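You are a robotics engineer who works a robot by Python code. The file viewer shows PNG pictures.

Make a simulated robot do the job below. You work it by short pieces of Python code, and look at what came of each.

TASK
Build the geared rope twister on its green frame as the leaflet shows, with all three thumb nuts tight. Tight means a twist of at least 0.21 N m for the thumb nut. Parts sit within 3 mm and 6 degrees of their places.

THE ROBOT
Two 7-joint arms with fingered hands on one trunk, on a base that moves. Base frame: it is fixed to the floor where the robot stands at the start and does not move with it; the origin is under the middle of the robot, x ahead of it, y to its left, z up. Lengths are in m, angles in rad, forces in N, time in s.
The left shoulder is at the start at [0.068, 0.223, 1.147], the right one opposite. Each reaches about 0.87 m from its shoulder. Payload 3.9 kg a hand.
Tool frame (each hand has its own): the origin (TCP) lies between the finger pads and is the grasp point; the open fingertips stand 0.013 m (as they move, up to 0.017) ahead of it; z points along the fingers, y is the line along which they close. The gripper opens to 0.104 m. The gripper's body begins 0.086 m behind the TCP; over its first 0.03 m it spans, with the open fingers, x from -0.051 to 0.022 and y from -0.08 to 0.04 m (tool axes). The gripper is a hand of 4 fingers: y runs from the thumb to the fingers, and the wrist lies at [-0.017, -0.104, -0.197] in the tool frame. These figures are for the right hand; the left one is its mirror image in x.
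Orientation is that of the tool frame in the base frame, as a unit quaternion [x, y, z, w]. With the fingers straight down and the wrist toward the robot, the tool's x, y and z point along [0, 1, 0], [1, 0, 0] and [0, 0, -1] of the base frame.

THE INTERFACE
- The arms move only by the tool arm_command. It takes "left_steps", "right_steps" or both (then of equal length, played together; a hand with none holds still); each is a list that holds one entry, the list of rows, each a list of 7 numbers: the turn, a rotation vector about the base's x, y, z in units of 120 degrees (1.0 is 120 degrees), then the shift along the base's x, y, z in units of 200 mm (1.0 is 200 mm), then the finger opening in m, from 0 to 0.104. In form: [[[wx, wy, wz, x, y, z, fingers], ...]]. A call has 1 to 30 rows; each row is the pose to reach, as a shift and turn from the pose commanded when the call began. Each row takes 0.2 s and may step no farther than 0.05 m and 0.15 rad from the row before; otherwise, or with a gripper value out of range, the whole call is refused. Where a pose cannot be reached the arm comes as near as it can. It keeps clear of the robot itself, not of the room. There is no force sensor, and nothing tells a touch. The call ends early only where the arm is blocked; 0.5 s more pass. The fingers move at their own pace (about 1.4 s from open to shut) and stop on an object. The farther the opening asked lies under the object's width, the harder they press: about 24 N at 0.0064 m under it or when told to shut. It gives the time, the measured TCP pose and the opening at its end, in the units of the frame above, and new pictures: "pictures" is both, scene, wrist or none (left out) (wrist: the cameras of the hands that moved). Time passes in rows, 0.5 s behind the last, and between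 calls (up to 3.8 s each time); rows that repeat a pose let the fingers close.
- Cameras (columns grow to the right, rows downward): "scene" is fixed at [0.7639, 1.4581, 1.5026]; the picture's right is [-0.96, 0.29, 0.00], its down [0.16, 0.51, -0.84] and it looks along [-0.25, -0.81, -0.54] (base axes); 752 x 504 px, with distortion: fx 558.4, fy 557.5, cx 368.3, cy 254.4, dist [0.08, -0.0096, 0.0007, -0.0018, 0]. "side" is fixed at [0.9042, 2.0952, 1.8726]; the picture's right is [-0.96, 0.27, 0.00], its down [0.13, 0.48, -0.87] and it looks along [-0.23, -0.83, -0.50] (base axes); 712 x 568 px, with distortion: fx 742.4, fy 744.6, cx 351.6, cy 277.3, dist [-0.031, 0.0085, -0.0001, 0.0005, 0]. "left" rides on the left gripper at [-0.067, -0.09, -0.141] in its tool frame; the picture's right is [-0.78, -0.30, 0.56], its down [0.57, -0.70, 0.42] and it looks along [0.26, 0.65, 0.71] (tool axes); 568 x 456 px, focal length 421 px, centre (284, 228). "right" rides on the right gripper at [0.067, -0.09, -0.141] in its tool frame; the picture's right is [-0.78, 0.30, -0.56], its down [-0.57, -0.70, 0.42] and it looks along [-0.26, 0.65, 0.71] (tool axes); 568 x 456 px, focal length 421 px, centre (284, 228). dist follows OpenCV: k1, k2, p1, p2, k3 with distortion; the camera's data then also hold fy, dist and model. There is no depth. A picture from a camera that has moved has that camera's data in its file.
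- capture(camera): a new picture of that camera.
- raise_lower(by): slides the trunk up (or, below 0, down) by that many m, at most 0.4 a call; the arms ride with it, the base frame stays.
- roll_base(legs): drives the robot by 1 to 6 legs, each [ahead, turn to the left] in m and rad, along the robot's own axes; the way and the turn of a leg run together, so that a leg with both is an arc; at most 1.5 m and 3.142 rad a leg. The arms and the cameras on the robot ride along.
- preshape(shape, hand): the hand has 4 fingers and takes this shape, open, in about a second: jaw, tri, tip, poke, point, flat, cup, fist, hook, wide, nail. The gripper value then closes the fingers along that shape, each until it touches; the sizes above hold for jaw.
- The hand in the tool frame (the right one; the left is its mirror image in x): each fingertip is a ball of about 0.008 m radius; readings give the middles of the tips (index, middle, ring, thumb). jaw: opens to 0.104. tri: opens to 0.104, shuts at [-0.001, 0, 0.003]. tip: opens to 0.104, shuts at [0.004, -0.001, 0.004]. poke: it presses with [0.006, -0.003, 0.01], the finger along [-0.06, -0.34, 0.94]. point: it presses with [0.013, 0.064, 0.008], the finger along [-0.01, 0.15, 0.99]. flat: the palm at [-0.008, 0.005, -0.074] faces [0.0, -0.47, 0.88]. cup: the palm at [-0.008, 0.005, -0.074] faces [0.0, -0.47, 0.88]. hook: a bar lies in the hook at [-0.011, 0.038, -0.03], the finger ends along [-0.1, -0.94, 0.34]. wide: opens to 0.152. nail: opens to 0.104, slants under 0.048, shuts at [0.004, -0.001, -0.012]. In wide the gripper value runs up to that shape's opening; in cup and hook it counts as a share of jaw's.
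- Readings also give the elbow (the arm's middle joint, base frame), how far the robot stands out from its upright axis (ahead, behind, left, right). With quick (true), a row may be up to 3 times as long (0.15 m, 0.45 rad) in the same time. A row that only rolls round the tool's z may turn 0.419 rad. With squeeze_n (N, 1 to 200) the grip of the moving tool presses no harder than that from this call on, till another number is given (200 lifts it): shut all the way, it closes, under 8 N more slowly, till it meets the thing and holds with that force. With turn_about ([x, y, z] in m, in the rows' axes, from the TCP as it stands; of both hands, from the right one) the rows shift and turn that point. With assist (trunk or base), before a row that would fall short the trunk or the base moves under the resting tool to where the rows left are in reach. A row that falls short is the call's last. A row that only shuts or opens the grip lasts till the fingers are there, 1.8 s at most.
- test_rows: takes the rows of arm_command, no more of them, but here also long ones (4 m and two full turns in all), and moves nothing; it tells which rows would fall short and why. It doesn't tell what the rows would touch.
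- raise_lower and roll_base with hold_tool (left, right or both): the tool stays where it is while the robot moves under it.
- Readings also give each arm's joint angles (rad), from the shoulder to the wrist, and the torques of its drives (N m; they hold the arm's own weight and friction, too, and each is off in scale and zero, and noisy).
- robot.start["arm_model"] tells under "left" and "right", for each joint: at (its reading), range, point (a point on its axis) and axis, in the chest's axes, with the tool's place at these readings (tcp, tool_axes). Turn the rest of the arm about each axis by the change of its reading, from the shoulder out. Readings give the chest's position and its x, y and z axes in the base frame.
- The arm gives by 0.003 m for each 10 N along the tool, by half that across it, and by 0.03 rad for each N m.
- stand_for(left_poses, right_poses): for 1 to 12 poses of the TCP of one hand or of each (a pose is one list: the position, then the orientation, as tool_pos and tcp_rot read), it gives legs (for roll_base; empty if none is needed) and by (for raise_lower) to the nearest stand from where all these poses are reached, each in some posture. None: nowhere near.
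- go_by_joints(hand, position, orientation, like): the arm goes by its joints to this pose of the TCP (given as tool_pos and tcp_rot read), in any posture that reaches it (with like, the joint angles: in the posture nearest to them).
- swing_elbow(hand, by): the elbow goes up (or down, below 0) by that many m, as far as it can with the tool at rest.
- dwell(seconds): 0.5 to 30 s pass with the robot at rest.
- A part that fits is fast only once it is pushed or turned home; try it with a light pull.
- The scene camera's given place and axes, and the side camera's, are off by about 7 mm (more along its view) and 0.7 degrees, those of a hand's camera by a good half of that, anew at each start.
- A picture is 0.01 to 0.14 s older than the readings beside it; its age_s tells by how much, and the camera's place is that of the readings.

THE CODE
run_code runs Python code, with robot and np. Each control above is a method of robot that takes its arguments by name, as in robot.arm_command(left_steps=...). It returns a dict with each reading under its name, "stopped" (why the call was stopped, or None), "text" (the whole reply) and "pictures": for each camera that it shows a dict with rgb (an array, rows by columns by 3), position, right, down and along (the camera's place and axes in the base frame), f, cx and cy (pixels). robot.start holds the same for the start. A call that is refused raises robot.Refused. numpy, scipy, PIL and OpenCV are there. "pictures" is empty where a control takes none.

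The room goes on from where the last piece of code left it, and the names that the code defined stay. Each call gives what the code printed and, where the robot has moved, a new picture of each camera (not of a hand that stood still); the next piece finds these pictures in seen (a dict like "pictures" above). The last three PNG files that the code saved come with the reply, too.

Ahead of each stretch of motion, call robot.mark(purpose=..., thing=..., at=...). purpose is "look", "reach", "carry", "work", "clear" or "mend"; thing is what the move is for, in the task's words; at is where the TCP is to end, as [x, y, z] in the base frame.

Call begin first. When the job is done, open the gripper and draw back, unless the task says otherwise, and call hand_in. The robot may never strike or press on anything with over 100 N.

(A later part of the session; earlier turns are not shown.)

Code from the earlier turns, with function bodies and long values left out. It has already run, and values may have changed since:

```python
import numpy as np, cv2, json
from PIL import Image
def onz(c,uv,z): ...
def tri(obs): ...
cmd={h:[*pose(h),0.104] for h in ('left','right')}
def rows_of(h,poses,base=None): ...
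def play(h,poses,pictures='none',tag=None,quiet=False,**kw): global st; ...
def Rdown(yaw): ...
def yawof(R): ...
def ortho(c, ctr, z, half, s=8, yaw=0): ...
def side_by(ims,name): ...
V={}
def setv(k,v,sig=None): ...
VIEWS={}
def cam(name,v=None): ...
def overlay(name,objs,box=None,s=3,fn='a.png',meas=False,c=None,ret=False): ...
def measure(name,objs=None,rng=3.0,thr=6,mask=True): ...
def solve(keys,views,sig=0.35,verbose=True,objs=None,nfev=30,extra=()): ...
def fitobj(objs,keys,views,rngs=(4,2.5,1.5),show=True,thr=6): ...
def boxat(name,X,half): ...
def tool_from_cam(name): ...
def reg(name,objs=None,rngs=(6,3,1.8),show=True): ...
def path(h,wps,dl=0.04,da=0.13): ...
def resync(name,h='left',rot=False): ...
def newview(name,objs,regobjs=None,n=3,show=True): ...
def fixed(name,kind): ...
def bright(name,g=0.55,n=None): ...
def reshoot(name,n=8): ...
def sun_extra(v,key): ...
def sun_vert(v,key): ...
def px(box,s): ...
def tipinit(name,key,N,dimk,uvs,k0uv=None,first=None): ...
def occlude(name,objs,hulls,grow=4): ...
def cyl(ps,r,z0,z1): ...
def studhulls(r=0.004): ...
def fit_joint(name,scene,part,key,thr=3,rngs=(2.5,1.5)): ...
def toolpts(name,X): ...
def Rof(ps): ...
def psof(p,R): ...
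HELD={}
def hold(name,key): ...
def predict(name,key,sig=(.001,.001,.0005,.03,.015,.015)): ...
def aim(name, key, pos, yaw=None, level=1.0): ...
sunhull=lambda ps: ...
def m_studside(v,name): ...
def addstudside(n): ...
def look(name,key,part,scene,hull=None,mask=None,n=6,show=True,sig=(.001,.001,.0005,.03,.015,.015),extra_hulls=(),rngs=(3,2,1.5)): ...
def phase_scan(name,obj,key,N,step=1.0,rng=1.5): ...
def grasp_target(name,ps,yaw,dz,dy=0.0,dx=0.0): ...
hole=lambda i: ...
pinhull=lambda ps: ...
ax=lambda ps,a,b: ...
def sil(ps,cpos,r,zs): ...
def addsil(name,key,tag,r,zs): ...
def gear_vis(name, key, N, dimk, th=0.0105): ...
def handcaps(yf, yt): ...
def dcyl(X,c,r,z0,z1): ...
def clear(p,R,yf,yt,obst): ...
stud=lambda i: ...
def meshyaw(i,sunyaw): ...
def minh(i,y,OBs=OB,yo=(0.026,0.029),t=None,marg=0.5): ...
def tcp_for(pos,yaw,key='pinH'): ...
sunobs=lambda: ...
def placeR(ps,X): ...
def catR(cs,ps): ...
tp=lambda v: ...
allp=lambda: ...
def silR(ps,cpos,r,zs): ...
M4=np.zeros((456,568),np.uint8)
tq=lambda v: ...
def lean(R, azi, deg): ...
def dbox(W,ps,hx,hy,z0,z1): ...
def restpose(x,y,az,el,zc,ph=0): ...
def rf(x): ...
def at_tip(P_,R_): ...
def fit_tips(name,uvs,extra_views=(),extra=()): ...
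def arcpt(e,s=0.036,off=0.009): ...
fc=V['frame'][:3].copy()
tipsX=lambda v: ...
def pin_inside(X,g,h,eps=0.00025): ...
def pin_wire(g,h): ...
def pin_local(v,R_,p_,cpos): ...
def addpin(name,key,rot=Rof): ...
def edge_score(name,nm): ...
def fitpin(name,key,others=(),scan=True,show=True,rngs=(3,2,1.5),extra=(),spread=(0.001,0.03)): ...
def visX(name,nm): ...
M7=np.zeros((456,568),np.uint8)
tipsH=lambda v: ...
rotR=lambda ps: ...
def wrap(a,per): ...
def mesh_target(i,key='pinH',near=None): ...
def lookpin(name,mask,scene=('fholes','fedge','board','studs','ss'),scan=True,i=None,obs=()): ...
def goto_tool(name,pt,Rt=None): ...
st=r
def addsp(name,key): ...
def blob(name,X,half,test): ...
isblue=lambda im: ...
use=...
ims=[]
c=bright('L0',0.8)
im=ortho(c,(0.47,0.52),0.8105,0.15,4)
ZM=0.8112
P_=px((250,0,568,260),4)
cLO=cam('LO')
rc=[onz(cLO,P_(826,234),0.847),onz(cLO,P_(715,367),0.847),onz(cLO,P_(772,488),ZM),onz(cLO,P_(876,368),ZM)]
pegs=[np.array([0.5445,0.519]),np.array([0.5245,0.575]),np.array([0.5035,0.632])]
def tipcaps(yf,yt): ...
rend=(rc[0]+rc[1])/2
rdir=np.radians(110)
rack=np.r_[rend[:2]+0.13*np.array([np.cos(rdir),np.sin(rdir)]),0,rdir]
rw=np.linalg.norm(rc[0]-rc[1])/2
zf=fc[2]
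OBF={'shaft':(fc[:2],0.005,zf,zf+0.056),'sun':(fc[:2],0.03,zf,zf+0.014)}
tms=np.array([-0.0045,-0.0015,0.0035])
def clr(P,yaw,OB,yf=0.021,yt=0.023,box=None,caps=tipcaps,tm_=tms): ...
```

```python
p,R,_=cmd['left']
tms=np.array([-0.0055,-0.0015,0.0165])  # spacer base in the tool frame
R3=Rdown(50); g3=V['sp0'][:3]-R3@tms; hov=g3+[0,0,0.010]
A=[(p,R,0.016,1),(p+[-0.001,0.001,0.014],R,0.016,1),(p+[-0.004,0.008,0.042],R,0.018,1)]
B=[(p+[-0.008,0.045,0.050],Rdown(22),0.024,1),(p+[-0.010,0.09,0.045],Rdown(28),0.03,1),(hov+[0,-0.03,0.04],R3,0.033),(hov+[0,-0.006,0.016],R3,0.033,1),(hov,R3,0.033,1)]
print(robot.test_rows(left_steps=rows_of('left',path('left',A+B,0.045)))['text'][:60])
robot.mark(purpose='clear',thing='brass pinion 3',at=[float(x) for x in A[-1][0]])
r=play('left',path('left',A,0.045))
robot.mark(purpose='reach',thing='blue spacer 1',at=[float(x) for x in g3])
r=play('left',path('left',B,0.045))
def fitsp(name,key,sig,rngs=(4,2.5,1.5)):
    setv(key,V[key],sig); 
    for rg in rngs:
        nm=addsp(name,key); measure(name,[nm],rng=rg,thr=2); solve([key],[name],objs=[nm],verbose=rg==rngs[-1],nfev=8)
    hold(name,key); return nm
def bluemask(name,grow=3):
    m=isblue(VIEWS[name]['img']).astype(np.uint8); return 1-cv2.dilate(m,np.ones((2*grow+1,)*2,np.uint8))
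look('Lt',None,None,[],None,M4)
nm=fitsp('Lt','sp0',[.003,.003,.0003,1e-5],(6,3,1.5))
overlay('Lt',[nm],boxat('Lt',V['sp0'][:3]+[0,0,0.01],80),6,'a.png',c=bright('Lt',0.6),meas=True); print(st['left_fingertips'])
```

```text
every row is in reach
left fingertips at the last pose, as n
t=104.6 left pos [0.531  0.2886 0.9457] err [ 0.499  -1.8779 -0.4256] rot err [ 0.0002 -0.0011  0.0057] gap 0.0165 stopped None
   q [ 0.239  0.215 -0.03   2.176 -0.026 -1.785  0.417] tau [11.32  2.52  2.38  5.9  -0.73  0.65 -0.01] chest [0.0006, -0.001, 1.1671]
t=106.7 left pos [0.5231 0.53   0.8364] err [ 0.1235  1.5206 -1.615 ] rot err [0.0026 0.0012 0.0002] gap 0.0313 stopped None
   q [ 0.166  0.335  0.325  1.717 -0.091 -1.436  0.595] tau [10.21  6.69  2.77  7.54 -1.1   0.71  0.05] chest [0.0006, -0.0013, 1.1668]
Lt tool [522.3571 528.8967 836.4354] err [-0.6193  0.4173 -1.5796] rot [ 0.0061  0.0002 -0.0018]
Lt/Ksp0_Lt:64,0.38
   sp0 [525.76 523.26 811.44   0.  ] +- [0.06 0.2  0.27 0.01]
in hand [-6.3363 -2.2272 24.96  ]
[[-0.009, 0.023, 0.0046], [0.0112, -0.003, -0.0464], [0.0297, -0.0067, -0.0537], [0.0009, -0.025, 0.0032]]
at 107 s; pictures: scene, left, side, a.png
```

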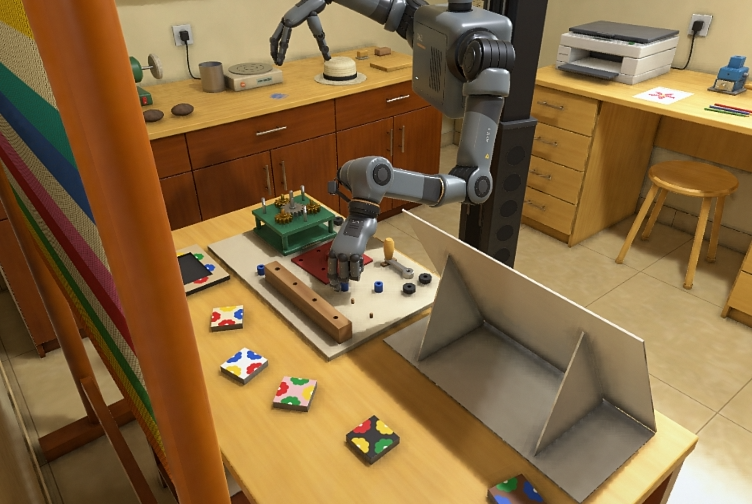

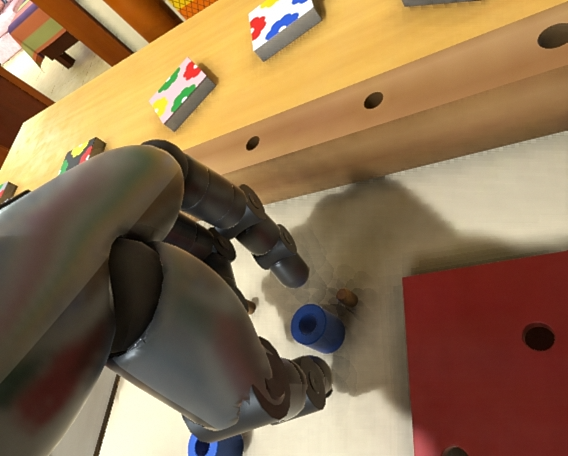

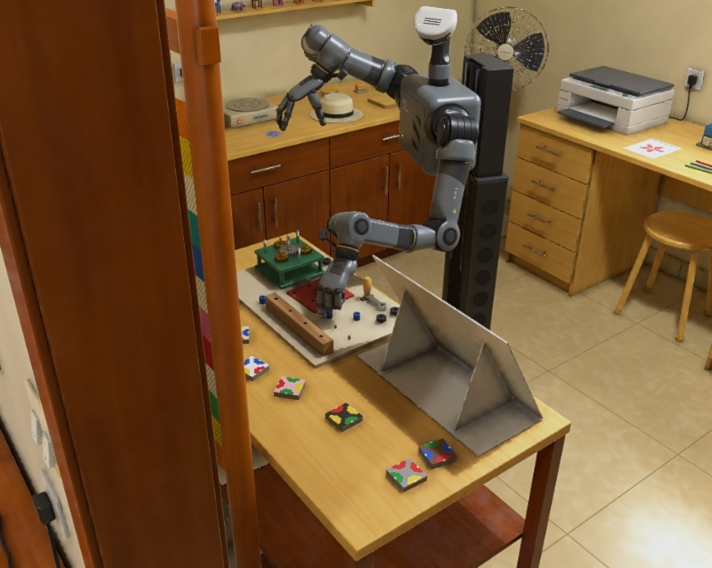

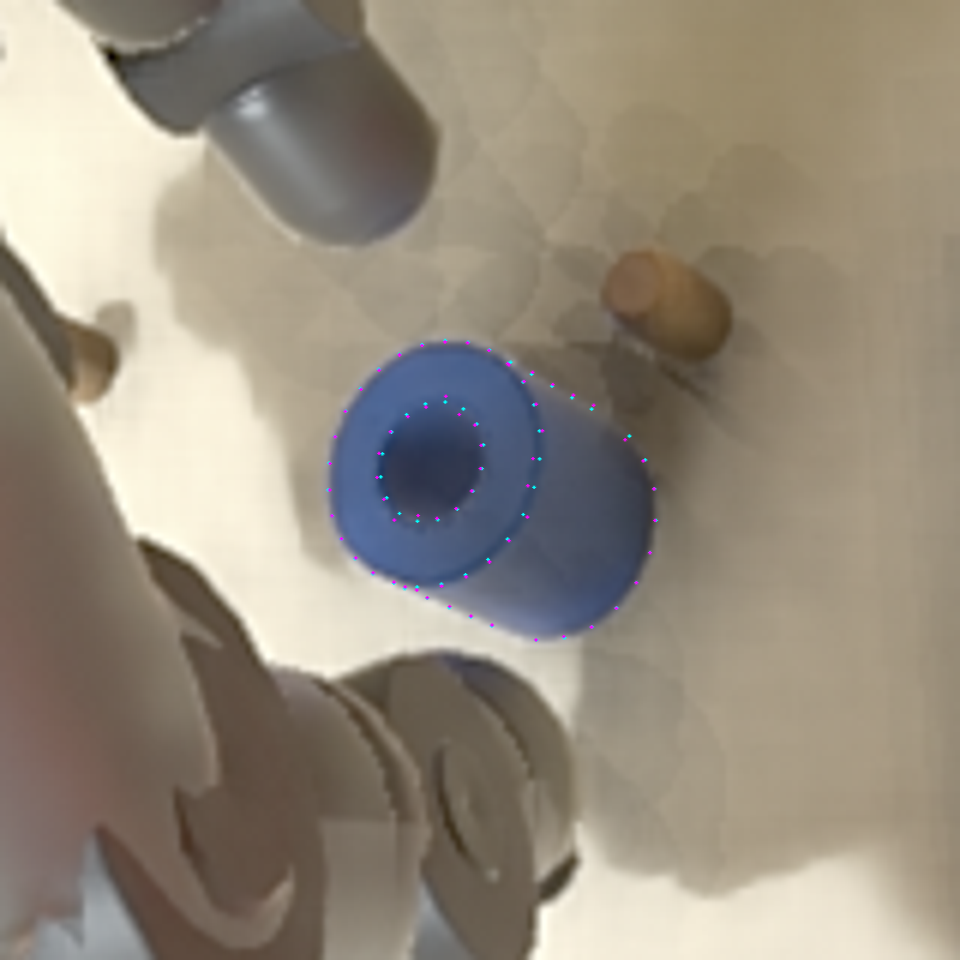

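```python
tms=np.array([-0.0053,-0.0015,0.016])
pc,Rc=tool_from_cam('Lt'); pg,Rg=goto_tool('Lt',V['sp0'][:3]-Rc@tms)
r=play('left',path('left',[(pg,Rg,0.027,1),(pg,Rg,0.0,1),(pg,Rg,0.0,3)]),squeeze_n=10); print(r['left_fingertips'])
robot.mark(purpose='carry',thing='blue spacer 1',at=[float(x) for x in stud(2)+[0,0,0.019]])
r=play('left',path('left',[(pg+[0,0,0.006],Rg,0.0,1),(pg+[0,0,0.02],Rg,0.0,1)])); print(r['left_fingertips'])
look('Lu',None,None,[],None,M7)
VIEWS['Lu']['mask']=bluemask('Lu',3)
HELD['spH']=(tms,Rc.T); predict('Lu','spH')
nm=fitsp('Lu','spH',[.003,.003,.003,1e-5,.1,.1],(6,3,1.5))
overlay('Lu',[nm],boxat('Lu',V['spH'][:3]+[0,0,0.01],60),8,'a.png',c=bright('Lu',0.6),meas=True)
```

```text
t=109.0 left pos [0.5228 0.5265 0.829 ] err [-0.4987 -0.8105 -0.0476] rot err [0.0026 0.0012 0.0002] gap 0.0116 stopped None
   q [ 0.157  0.326  0.319  1.709 -0.099 -1.415  0.602] tau [10.65  7.08  2.84  7.36 -1.02  0.59  0.01] chest [0.0006, -0.001, 1.1668]
[[-0.0085, 0.0112, 0.0041], [0.0114, -0.0026, -0.0544], [0.0299, -0.0062, -0.0632], [0.001, -0.0148, 0.0034]]
t=109.8 left pos [0.522  0.5277 0.8486] err [-1.2987  0.3895 -0.4476] rot err [0.0044 0.0005 0.0002] gap 0.0127 stopped None
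   q [ 0.175  0.34   0.33   1.744 -0.089 -1.471  0.586] tau [10.63  7.67  3.01  7.01 -0.95  0.57  0.  ] chest [0.0005, -0.001, 1.1668]
[[-0.0085, 0.0112, 0.0041], [0.0109, -0.0018, -0.0569], [0.0294, -0.005, -0.0638], [0.0003, -0.0145, 0.0027]]
Lu tool [521.3715 526.3218 848.7566] err [-1.9273 -0.9888 -0.291 ] rot [ 0.0062 -0.0022  0.001 ]
Lu/KspH_Lu:51,0.20
   spH [523.33 523.04 831.88   2.77 -23.21  41.8 ] +- [ 0.18  0.51  0.68  0.01 10.46 11.46]
in hand [-3.6507 -1.3602 16.857 ]
at 110 s; pictures: scene, left, side, a.png
```

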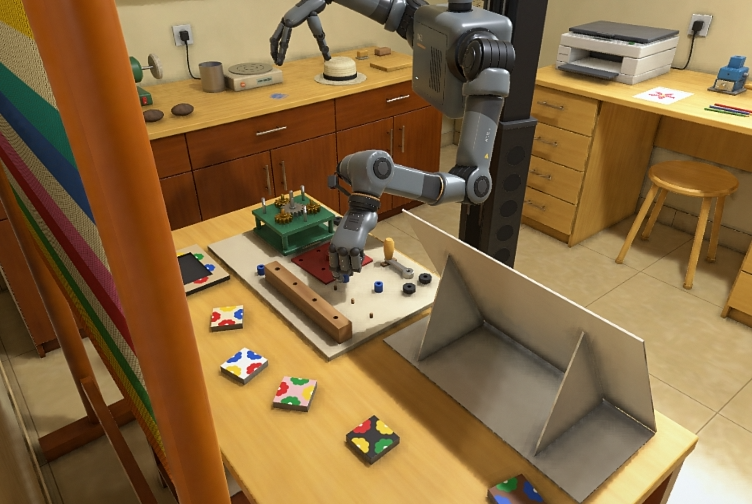

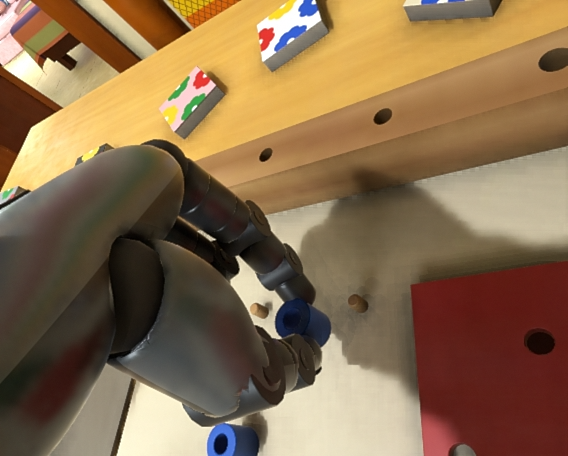

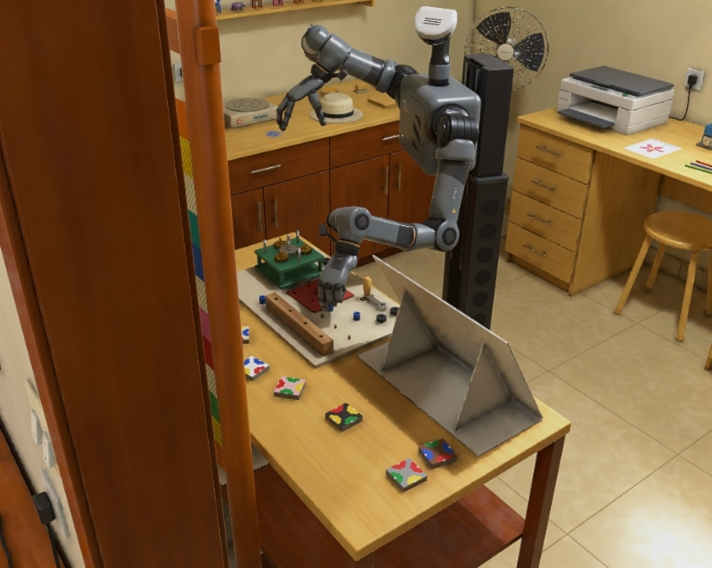

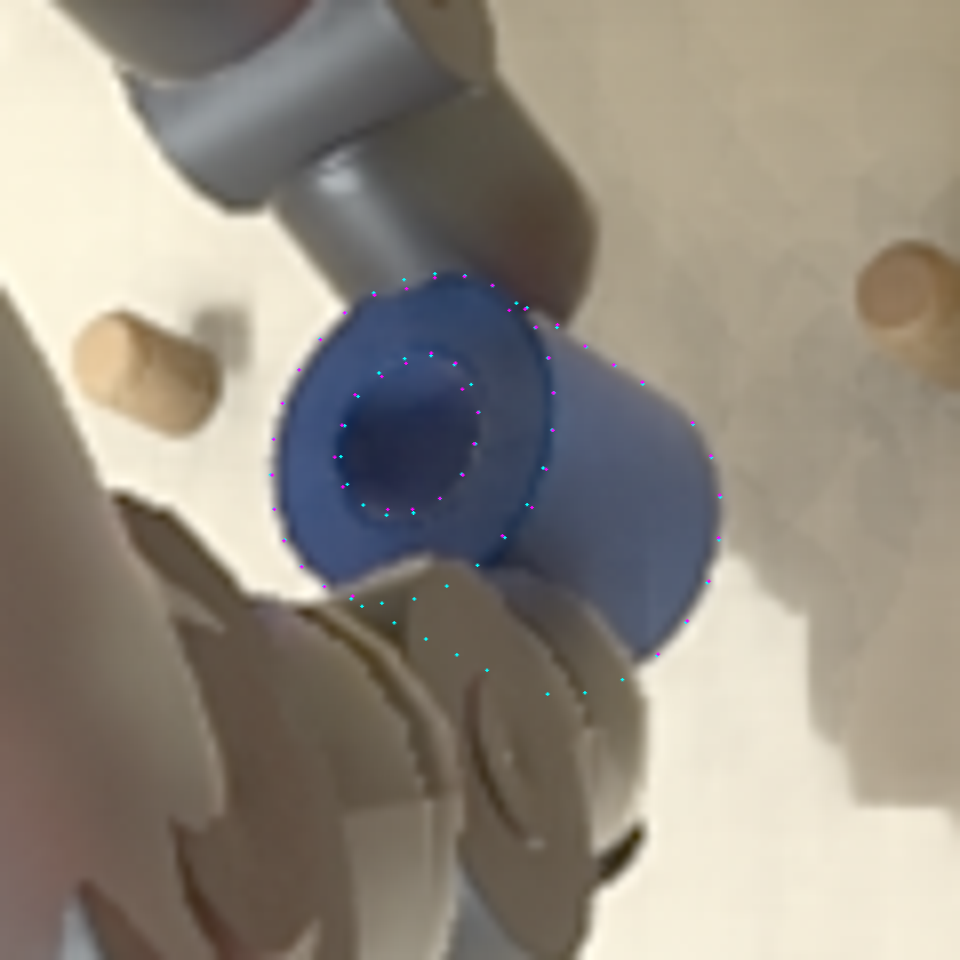

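```python
def aimr(name,key,pos,handyaw,level=1.0):
    return aim(name,key,pos,V[key][3]+np.radians(handyaw-yawof(cmd['left'][1])),level)
setv('spH',V['spH']+[0,0,0.0006,0,0,0],[.003,.003,.0003,1e-5,.1,.1]); solve(['spH'],['Lu'],objs=[nm],verbose=True); hold('Lu','spH')
ph,Rh=aimr('Lu','spH',stud(2)+[0,0,0.0403+0.005],30,0.9)
p,R,_=cmd['left']
poses=path('left',[(p+[0.002,-0.012,0.028],R,0.0,1),(p+[0.008,-0.045,0.058],lerpR(R,Rh,0.2),0.0,1) if 'lerpR' in globals() else (p+[0.008,-0.045,0.058],R,0.0,1),(ph+[-0.008,0.045,0.006],Rh,0.0,4),(ph+[-0.002,0.013,0.003],Rh,0.0,1),(ph,Rh,0.0,1),(ph,Rh,0.0,1)])
r=play('left',poses); print(r['left_fingertips'])
gearobs=lambda: [cyl(np.r_[hole(i)+[0,0,0.014],0],*a) for i in (0,1,2) for a in ((0.021,-0.012,0),(0.004,0,0.019))]
def looksp(name,i,scene=('fedge','board','studs','ss','sunF'),obs=(),zsig=0.0004):
    look(name,'spH',None,[],lambda ps:cyl(ps,0.009,0,0.018),M7)
    sc_=[addstudside(name) if s_=='ss' else s_ for s_ in scene]; hl=[cyl(V['spH'],0.01,0,0.018),cyl(V['sunF'],0.005,0,0.043)]+list(obs)
    occlude(name,[s_ for s_ in sc_ if s_ not in('studs','sunF') and s_[:3]!='ss_'],hl+studhulls()+sunobs()+gearobs()); occlude(name,[s_ for s_ in sc_ if s_ in('studs',) or s_[:3]=='ss_'],hl)
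    if 'sunF' in sc_: occlude(name,['sunF'],hl+gearobs()+studhulls(),2)
    VIEWS[name]['mask']=np.maximum(M7,M4)
    fitobj(sc_,['d_'+name],[name],(4,2.5,1.5),True,thr=3)
    p,R=tool_from_cam(name); print('tool err',(p-cmd['left'][0])*1000)
    predict(name,'spH'); VIEWS[name]['mask']=bluemask(name,3)
    nm=fitsp(name,'spH',[.002,.002,zsig,1e-5,.06,.06],(4,2.5,1.5))
    print('base-stud',(V['spH'][:3]-stud(i))*1000,'tilt',np.degrees(V['spH'][4:]))
    return nm,sc_
nm,sc_=looksp('Lv',2)
overlay('Lv',[nm]+[visX('Lv',s) for s in sc_],(200,130,568,456),3.5,'a.png',c=bright('Lv',0.7))
```

```text
Lu/KspH_Lu:51,0.26
   spH [523.27 522.68 832.39   2.77 -22.79  44.44] +- [ 0.17  0.25  0.28  0.01 10.51 11.34]
in hand [-3.8333 -1.6756 16.3487]
t=111.9 left pos [0.5612 0.3212 0.9341] err [ 0.7494 -1.4362 -0.4187] rot err [ 0.0051 -0.0009  0.0018] gap 0.0121 stopped None
   q [ 0.284  0.216 -0.012  2.023 -0.154 -1.714  0.565] tau [12.42  2.4   2.56  6.28 -0.78  0.64 -0.04] chest [0.0005, -0.0007, 1.1673]
[[-0.0085, 0.0112, 0.0041], [0.0109, -0.0018, -0.0569], [0.0296, -0.0033, -0.0642], [0.0002, -0.0157, 0.003]]
Lv tool [561.5439 322.3426 933.0898] err [ 1.0934 -0.2936 -1.4288] rot [0.0064 0.0005 0.0013]
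Lv/fedge:25,0.20 Lv/board:62,0.16 Lv/studs:11,0.27 Lv/ss_Lv:20,0.30 Lv/sunF:85,0.16
   d_Lv [ 0.09  1.03 -1.3   0.27  1.73  0.68] +- [0.19 0.14 0.16 0.49 0.75 0.81]
tool err [-0.4861 -0.7145 -0.9147]
Lv/KspH_Lv:52,0.34
   spH [ 561.6   317.03  917.15 -344.69   -1.39  -17.03] +- [ 0.23  0.28  0.35  0.01  8.9  12.14]
in hand [-4.8786 -1.784  16.4455]
base-stud [ 1.8139 -0.639  44.5706] tilt [-0.0797 -0.9755]
at 112 s; pictures: scene, left, side, a.png
```

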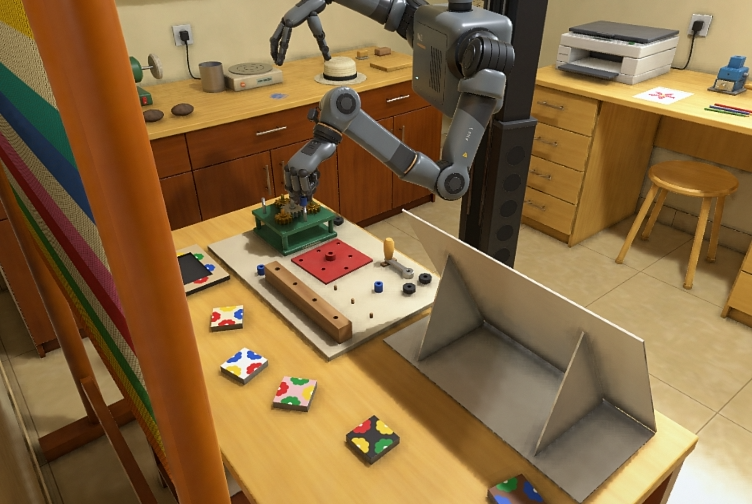

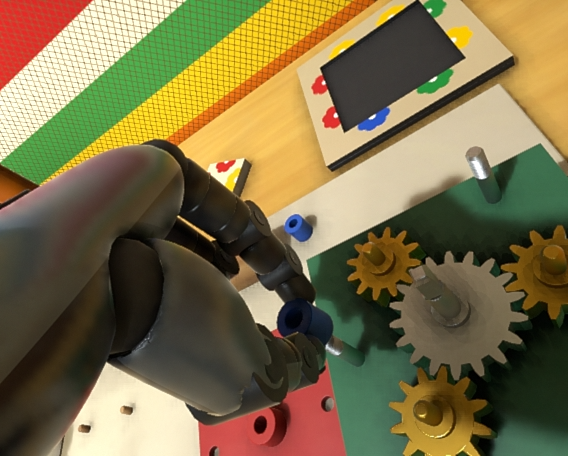

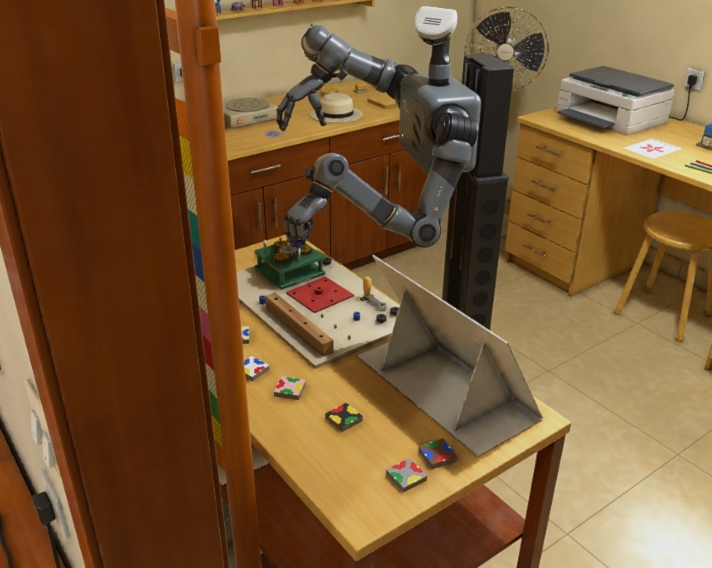

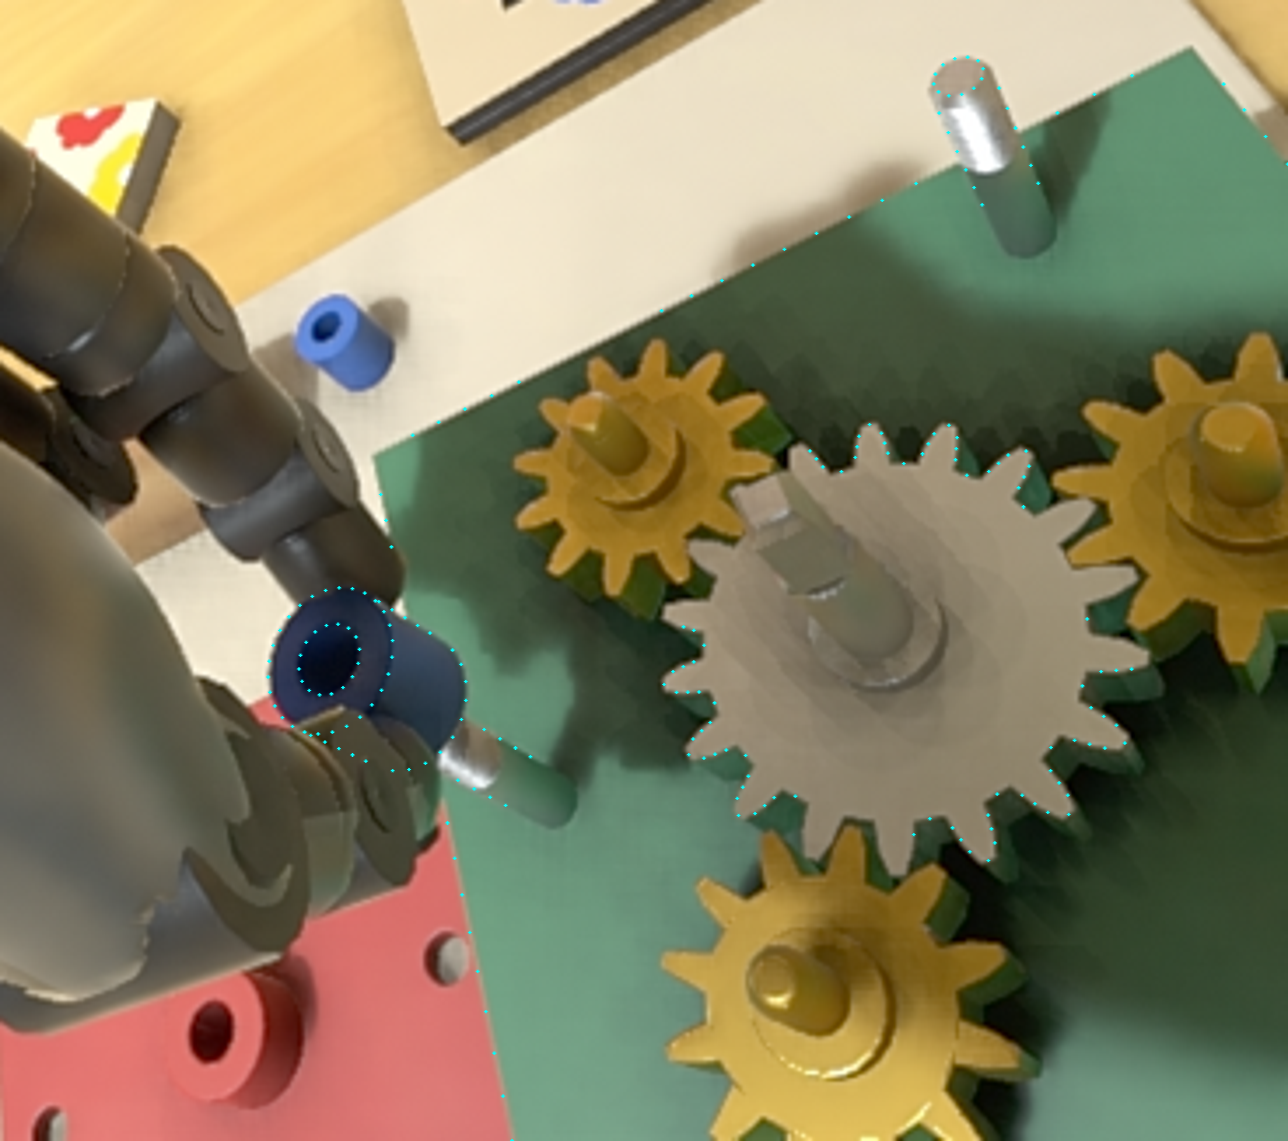

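```python
p1,R1=aim('Lv','spH',stud(2)+[0,0,0.0403+0.0015],None,0.7)
r=play('left',path('left',[(p1,R1,0.0,1)]))
nm,sc_=looksp('Lw',2)
e=(V['spH'][:3]-stud(2))[:2]
if np.linalg.norm(e)<0.001:
    p2,R2=aim('Lw','spH',stud(2)+[0,0,0.0403-0.004],None,0.0)
    r=play('left',path('left',[(p2,R2,0.0,1),(p2+[0,0,-0.008],R2,0.0,1)]))
    nm,sc_=looksp('Lx',2,zsig=0.002); last='Lx'
else: last='Lw'
overlay(last,[nm]+[visX(last,s) for s in sc_],(200,230,450,456),4.5,'a.png',c=bright(last,0.7))
```

```text
t=112.3 left pos [0.5598 0.3225 0.9327] err [ 0.9671 -0.7592  0.9288] rot err [-0.0023  0.0001  0.0017] gap 0.0121 stopped None
   q [ 0.284  0.216 -0.005  2.023 -0.145 -1.724  0.56 ] tau [12.41  2.28  2.56  6.14 -0.78  0.58 -0.04] chest [0.0005, -0.0009, 1.1673]
Lw tool [557.9094 323.8916 932.5839] err [-0.9235  0.6324  0.8127] rot [-0.0005  0.0002  0.0026]
Lw/fedge:25,0.23 Lw/board:59,0.16 Lw/studs:11,0.17 Lw/ss_Lw:19,0.20 Lw/sunF:85,0.19
   d_Lw [ 1.1  -0.03 -0.65 -0.61 -0.06  0.62] +- [0.19 0.14 0.16 0.49 0.75 0.79]
tool err [-0.9107 -0.6626  0.6809]
Lw/KspH_Lw:50,0.23
   spH [ 559.4   317.6   915.99 -344.62   -8.2    -5.44] +- [ 0.22  0.26  0.35  0.01  8.58 11.36]
in hand [-4.8725 -1.7516 16.473 ]
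base-stud [-0.3873 -0.0639 43.4115] tilt [-0.4696 -0.312 ]
t=113.2 left pos [0.5595 0.3228 0.9166] err [ 0.2798 -0.5231 -0.0597] rot err [-0.0005 -0.0009  0.0018] gap 0.0121 stopped None
   q [ 0.253  0.209 -0.012  2.011 -0.152 -1.682  0.567] tau [10.99  2.49  2.61  6.61 -1.1   0.56 -0.07] chest [0.0007, -0.0011, 1.1673]
Lx tool [559.6181 324.1756 917.3809] err [0.3979 0.8525 0.7211] rot [-0.0003 -0.0013  0.0017]
Lx/fedge:22,0.08 Lx/board:52,0.18 Lx/studs:11,0.10 Lx/ss_Lx:13,0.21 Lx/sunF:84,0.20
   d_Lx [ 0.76  1.14 -1.02  0.91 -0.21  0.12] +- [0.17 0.13 0.16 0.51 0.75 0.79]
tool err [-1.0996 -0.1967  0.42  ]
Lx/KspH_Lx:51,0.42
   spH [ 559.92  317.95  900.58 -345.07  -18.42  -18.33] +- [ 0.31  0.46  0.67  0.01  9.19 13.05]
in hand [-5.1927 -1.5676 16.5152]
base-stud [ 0.1305  0.2818 28.0063] tilt [-1.0555 -1.0504]
at 113 s; pictures: scene, left, side, a.png
```

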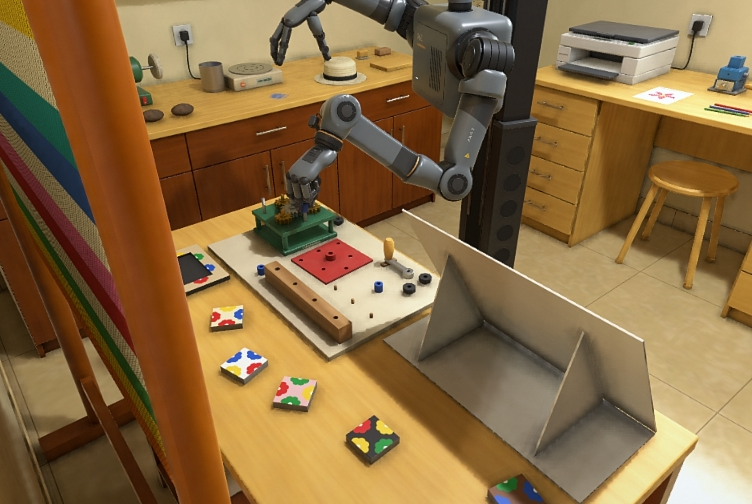

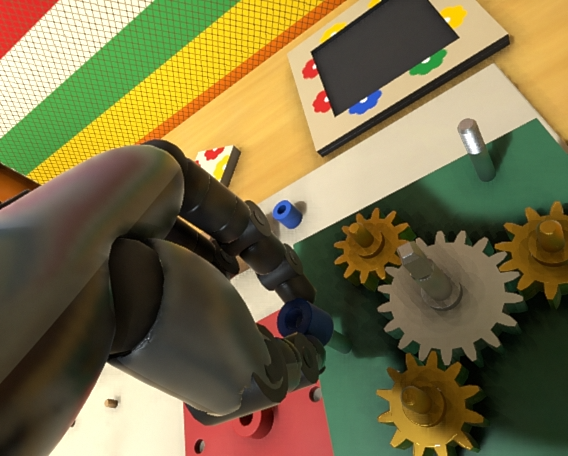

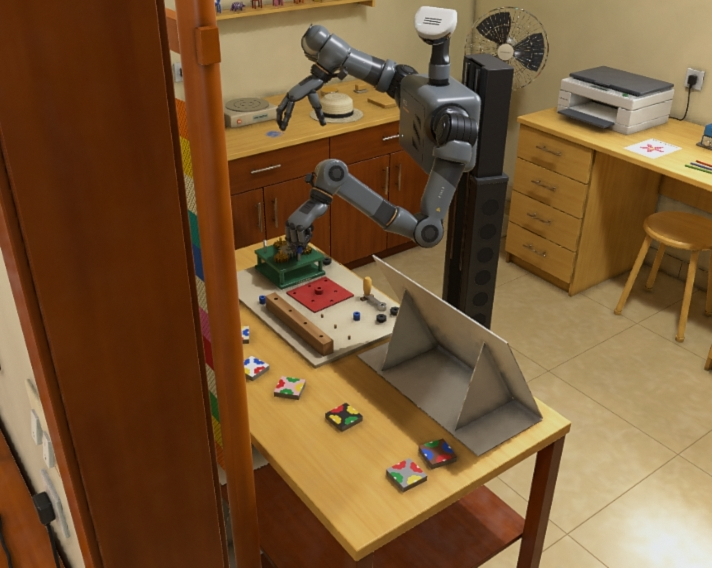

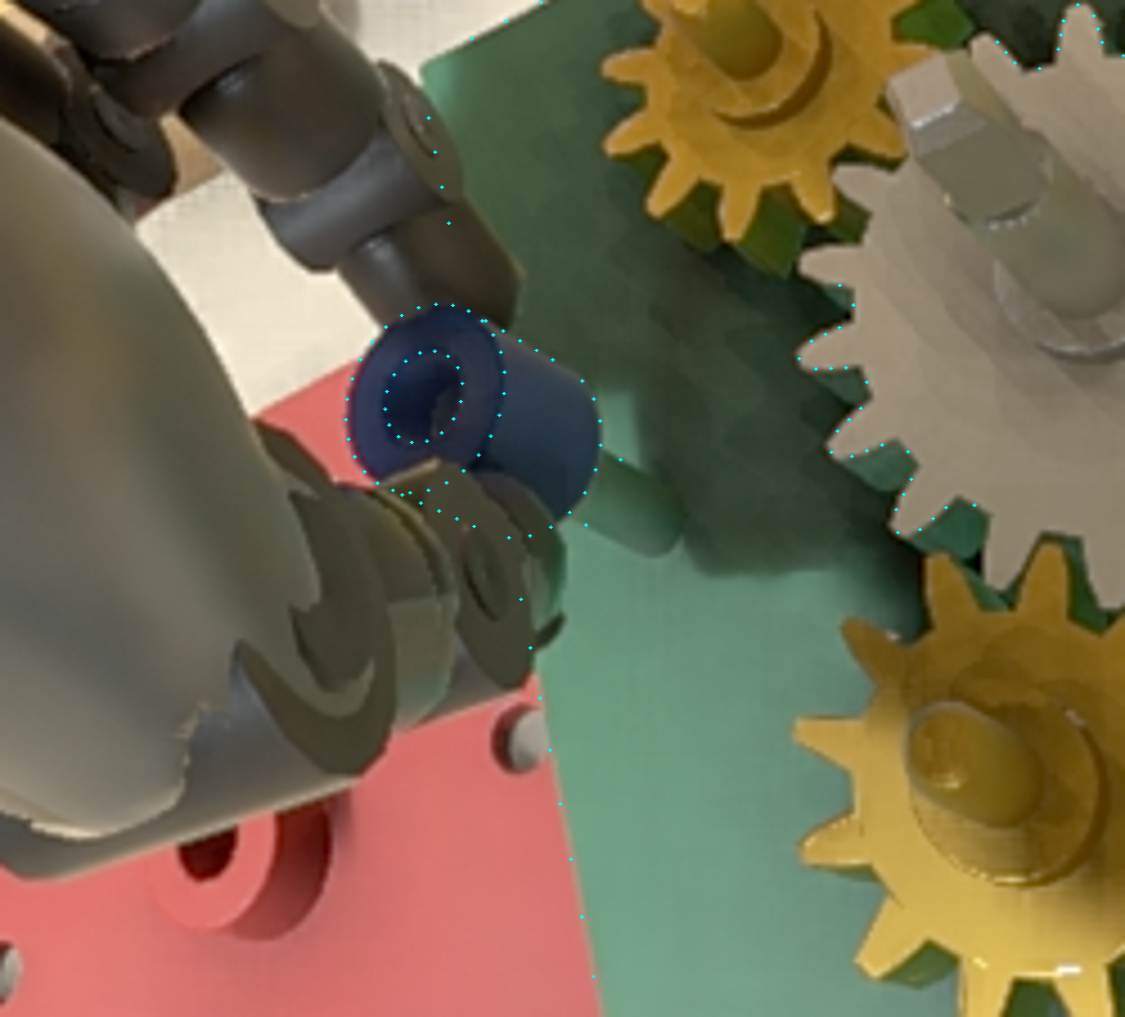

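```python
p,R=aim('Lx','spH',stud(2)+[0,0.0005,0.003],None,0.0)
r=play('left',path('left',[(p,R,0.0,2)]))
R3=Rdown(10); g3=V['sp2'][:3]-R3@tms; hov=g3+[0,0,0.009]
A=[(p,R,0.025,1),(p+[0,0,0.018],R,0.025,1),(p+[0,0.001,0.040],R,0.026,1)]
B=[(p+[0.02,0.025,0.048],Rdown(26),0.028,1),(np.r_[hov[:2]+[-0.025,-0.018],0.915],Rdown(12),0.031),(np.r_[hov[:2]+[-0.003,-0.003],0.885],R3,0.032,1),(hov+[0,0,0.018],R3,0.032,1),(hov,R3,0.032,1)]
print(robot.test_rows(left_steps=rows_of('left',path('left',A+B,0.045)))['text'][:60])
robot.mark(purpose='clear',thing='blue spacer 1',at=[float(x) for x in A[-1][0]])
r=play('left',path('left',A,0.045))
robot.mark(purpose='reach',thing='blue spacer 2',at=[float(x) for x in g3])
r=play('left',path('left',B,0.045))
look('Ly',None,None,[],None,M4); VIEWS['Ly']['mask']=bluemask('Ly',3)
nm=fitsp('Ly','sp2',[.003,.003,.0003,1e-5],(6,3,1.5))
overlay('Ly',[nm],boxat('Ly',V['sp2'][:3]+[0,0,0.01],80),6,'a.png',c=bright('Ly',0.6),meas=True); print(st['left_fingertips'])
```

```text
t=114.0 left pos [0.5594 0.323  0.8911] err [ 0.3103 -0.5412 -0.5534] rot err [-0.004   0.0011  0.0017] gap 0.0121 stopped None
   q [ 0.208  0.197 -0.028  1.986 -0.168 -1.613  0.583] tau [10.82  2.21  2.4   6.38 -1.11  0.67  0.02] chest [0.0006, -0.0012, 1.1673]
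every row is in reach
left fingertips at the last pose, as n
t=115.8 left pos [0.5597 0.3223 0.9315] err [ 0.6103 -2.2412 -0.1534] rot err [-0.0033 -0.0016  0.0017] gap 0.0257 stopped None
   q [ 0.286  0.209 -0.002  2.018 -0.15  -1.721  0.555] tau [12.22  3.14  2.59  6.66 -0.76  0.59 -0.04] chest [0.0007, -0.0011, 1.1673]
t=117.6 left pos [0.6818 0.414  0.8351] err [-0.1219  0.1068 -1.2262] rot err [ 0.0028  0.0002 -0.0032] gap 0.0309 stopped None
   q [ 0.517  0.393  0.122  1.314  0.257 -1.227  0.115] tau [15.67  6.22  2.9   7.71 -0.85  0.79  0.05] chest [0.0007, -0.0008, 1.1673]
Ly tool [682.0983 413.7128 836.2128] err [ 0.1764 -0.1805 -0.1134] rot [ 0.001  -0.0011 -0.002 ]
Ly/Ksp2_Ly:62,0.28
   sp2 [681.48 408.85 811.45  -0.  ] +- [0.14 0.15 0.27 0.01]
in hand [-4.7022 -1.475  24.7594]
[[-0.0088, 0.0227, 0.0045], [0.0105, -0.0041, -0.046], [0.0307, -0.0063, -0.0543], [-0.0003, -0.0238, 0.0036]]
at 118 s; pictures: scene, left, side, a.png
```

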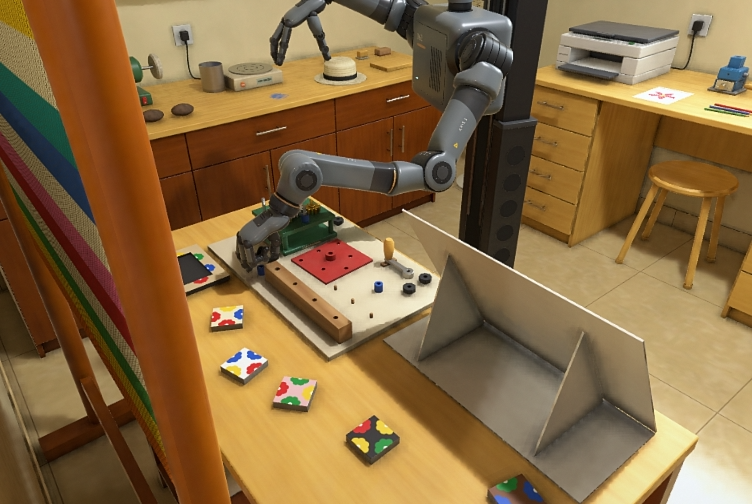

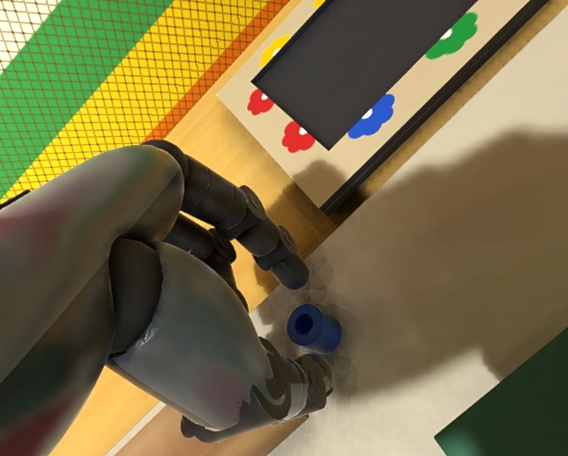

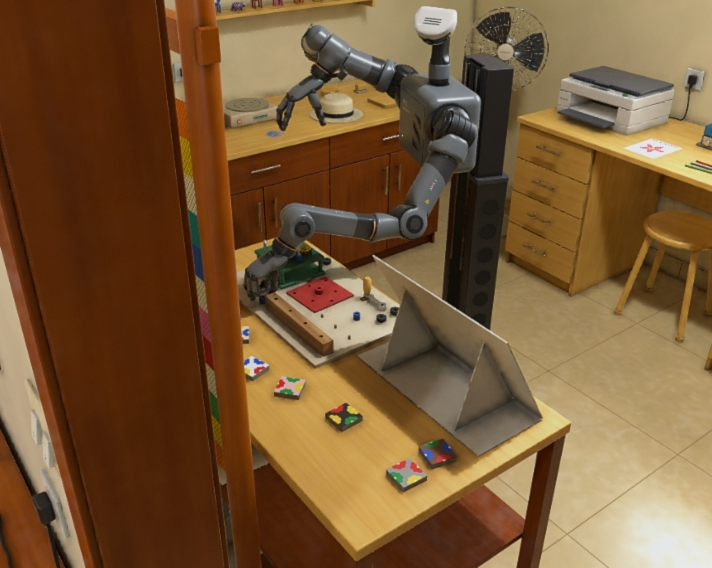

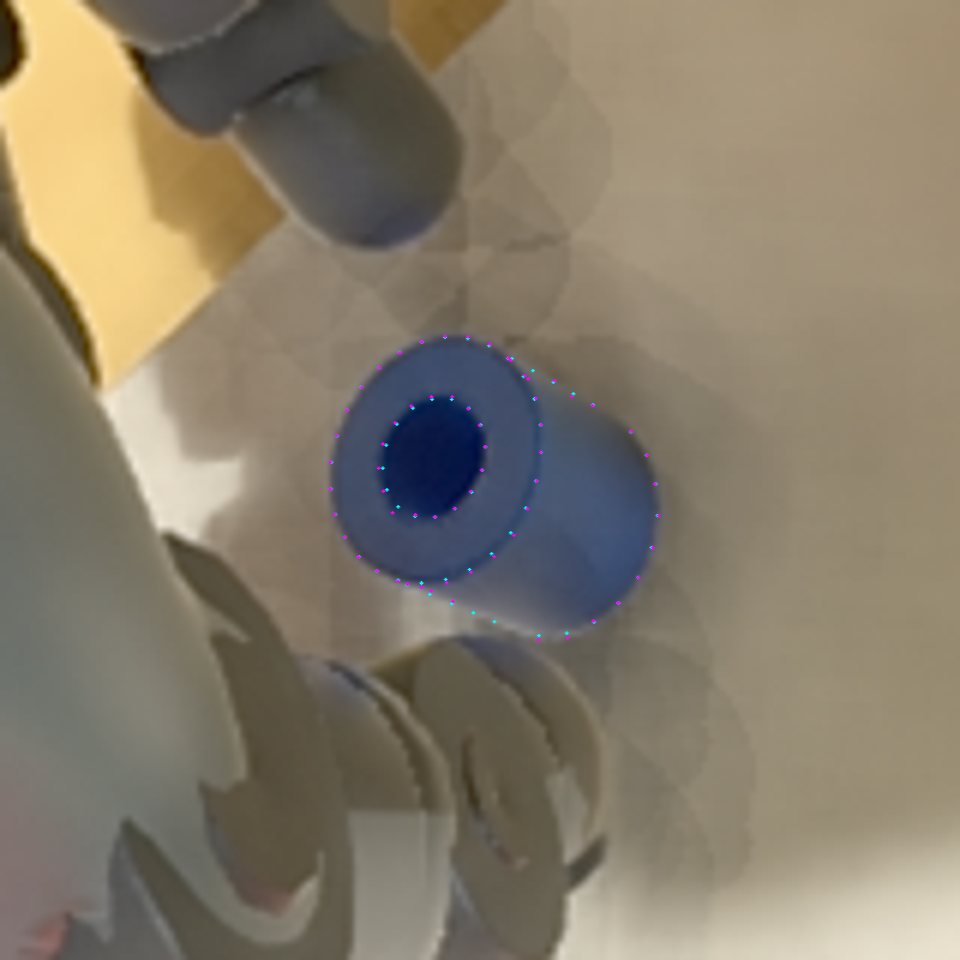

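```python
def pick_sp(name,key,newname,thing,i):
    pc,Rc=tool_from_cam(name); pg,Rg=goto_tool(name,V[key][:3]-Rc@tms); pg=pg+[0,0.0008,0]
    r=play('left',path('left',[(pg,Rg,0.027,1),(pg,Rg,0.0,1),(pg,Rg,0.0,3)]),squeeze_n=10)
    robot.mark(purpose='carry',thing=thing,at=[float(x) for x in stud(i)+[0,0,0.019]])
    r=play('left',path('left',[(pg+[0,0,0.006],Rg,0.0,1),(pg+[0,0,0.022],Rg,0.0,1)])); print(r['left_fingertips'])
    look(newname,None,None,[],None,M7); VIEWS[newname]['mask']=bluemask(newname,3)
    HELD['spH']=(tms+[0,0,0.0003],Rc.T); predict(newname,'spH')
    nm=fitsp(newname,'spH',[.003,.003,.0004,1e-5,.1,.1],(6,3,1.5))
    overlay(newname,[nm],boxat(newname,V['spH'][:3]+[0,0,0.01],60),8,'b.png',c=bright(newname,0.6),meas=True)
pick_sp('Ly','sp2','Lz','blue spacer 2',1)
if -0.0068<HELD['spH'][0][0]<-0.003 and 0.0105<st['left_finger_gap']<0.017:
    ph,Rh=aimr('Lz','spH',stud(1)+[0,0,0.0403+0.004],-12,0.9)
    p,R,_=cmd['left']
    poses=path('left',[(p+[0.001,-0.012,0.028],R,0.0,1),(p+[0.0,-0.04,0.058],R,0.0,1),(ph+[0.014,0.045,0.005],Rh,0.0,3),(ph+[0.004,0.013,0.003],Rh,0.0,1),(ph,Rh,0.0,1),(ph,Rh,0.0,1)])
    r=play('left',poses); print(r['left_fingertips'])
    nm,sc_=looksp('M1',1)
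    overlay('M1',[nm]+[visX('M1',s) for s in sc_],(200,130,568,456),3.5,'a.png',c=bright('M1',0.7))
```

```text
t=119.7 left pos [0.6808 0.4153 0.8275] err [-1.0537  0.0045 -0.0674] rot err [ 0.0015 -0.0013 -0.0032] gap 0.0121 stopped None
   q [ 0.51   0.391  0.12   1.3    0.257 -1.204  0.112] tau [16.08  6.47  3.09  7.6  -0.76  0.7  -0.01] chest [0.0006, -0.001, 1.1673]
t=120.5 left pos [0.6819 0.4155 0.8501] err [0.0463 0.2045 0.5326] rot err [ 0.0015 -0.0013 -0.0004] gap 0.012 stopped None
   q [ 0.525  0.403  0.129  1.339  0.264 -1.26   0.115] tau [16.4   6.25  2.92  7.59 -0.79  0.64  0.07] chest [0.0005, -0.0011, 1.1673]
[[-0.0075, 0.0119, 0.004], [0.0116, -0.0026, -0.0548], [0.0306, -0.0063, -0.0623], [-0.0002, -0.0161, 0.0016]]
Lz tool [682.2963 414.9977 849.9456] err [ 0.4426 -0.2978  0.3782] rot [ 0.0046 -0.0003 -0.0022]
Lz/KspH_Lz:57,0.26
   spH [680.81 407.87 833.56  -0.21  14.54  53.25] +- [0.23 0.2  0.34 0.01 8.5  9.89]
in hand [-6.8361 -2.7058 16.3534]
at 121 s; pictures: scene, left, side, b.png
```

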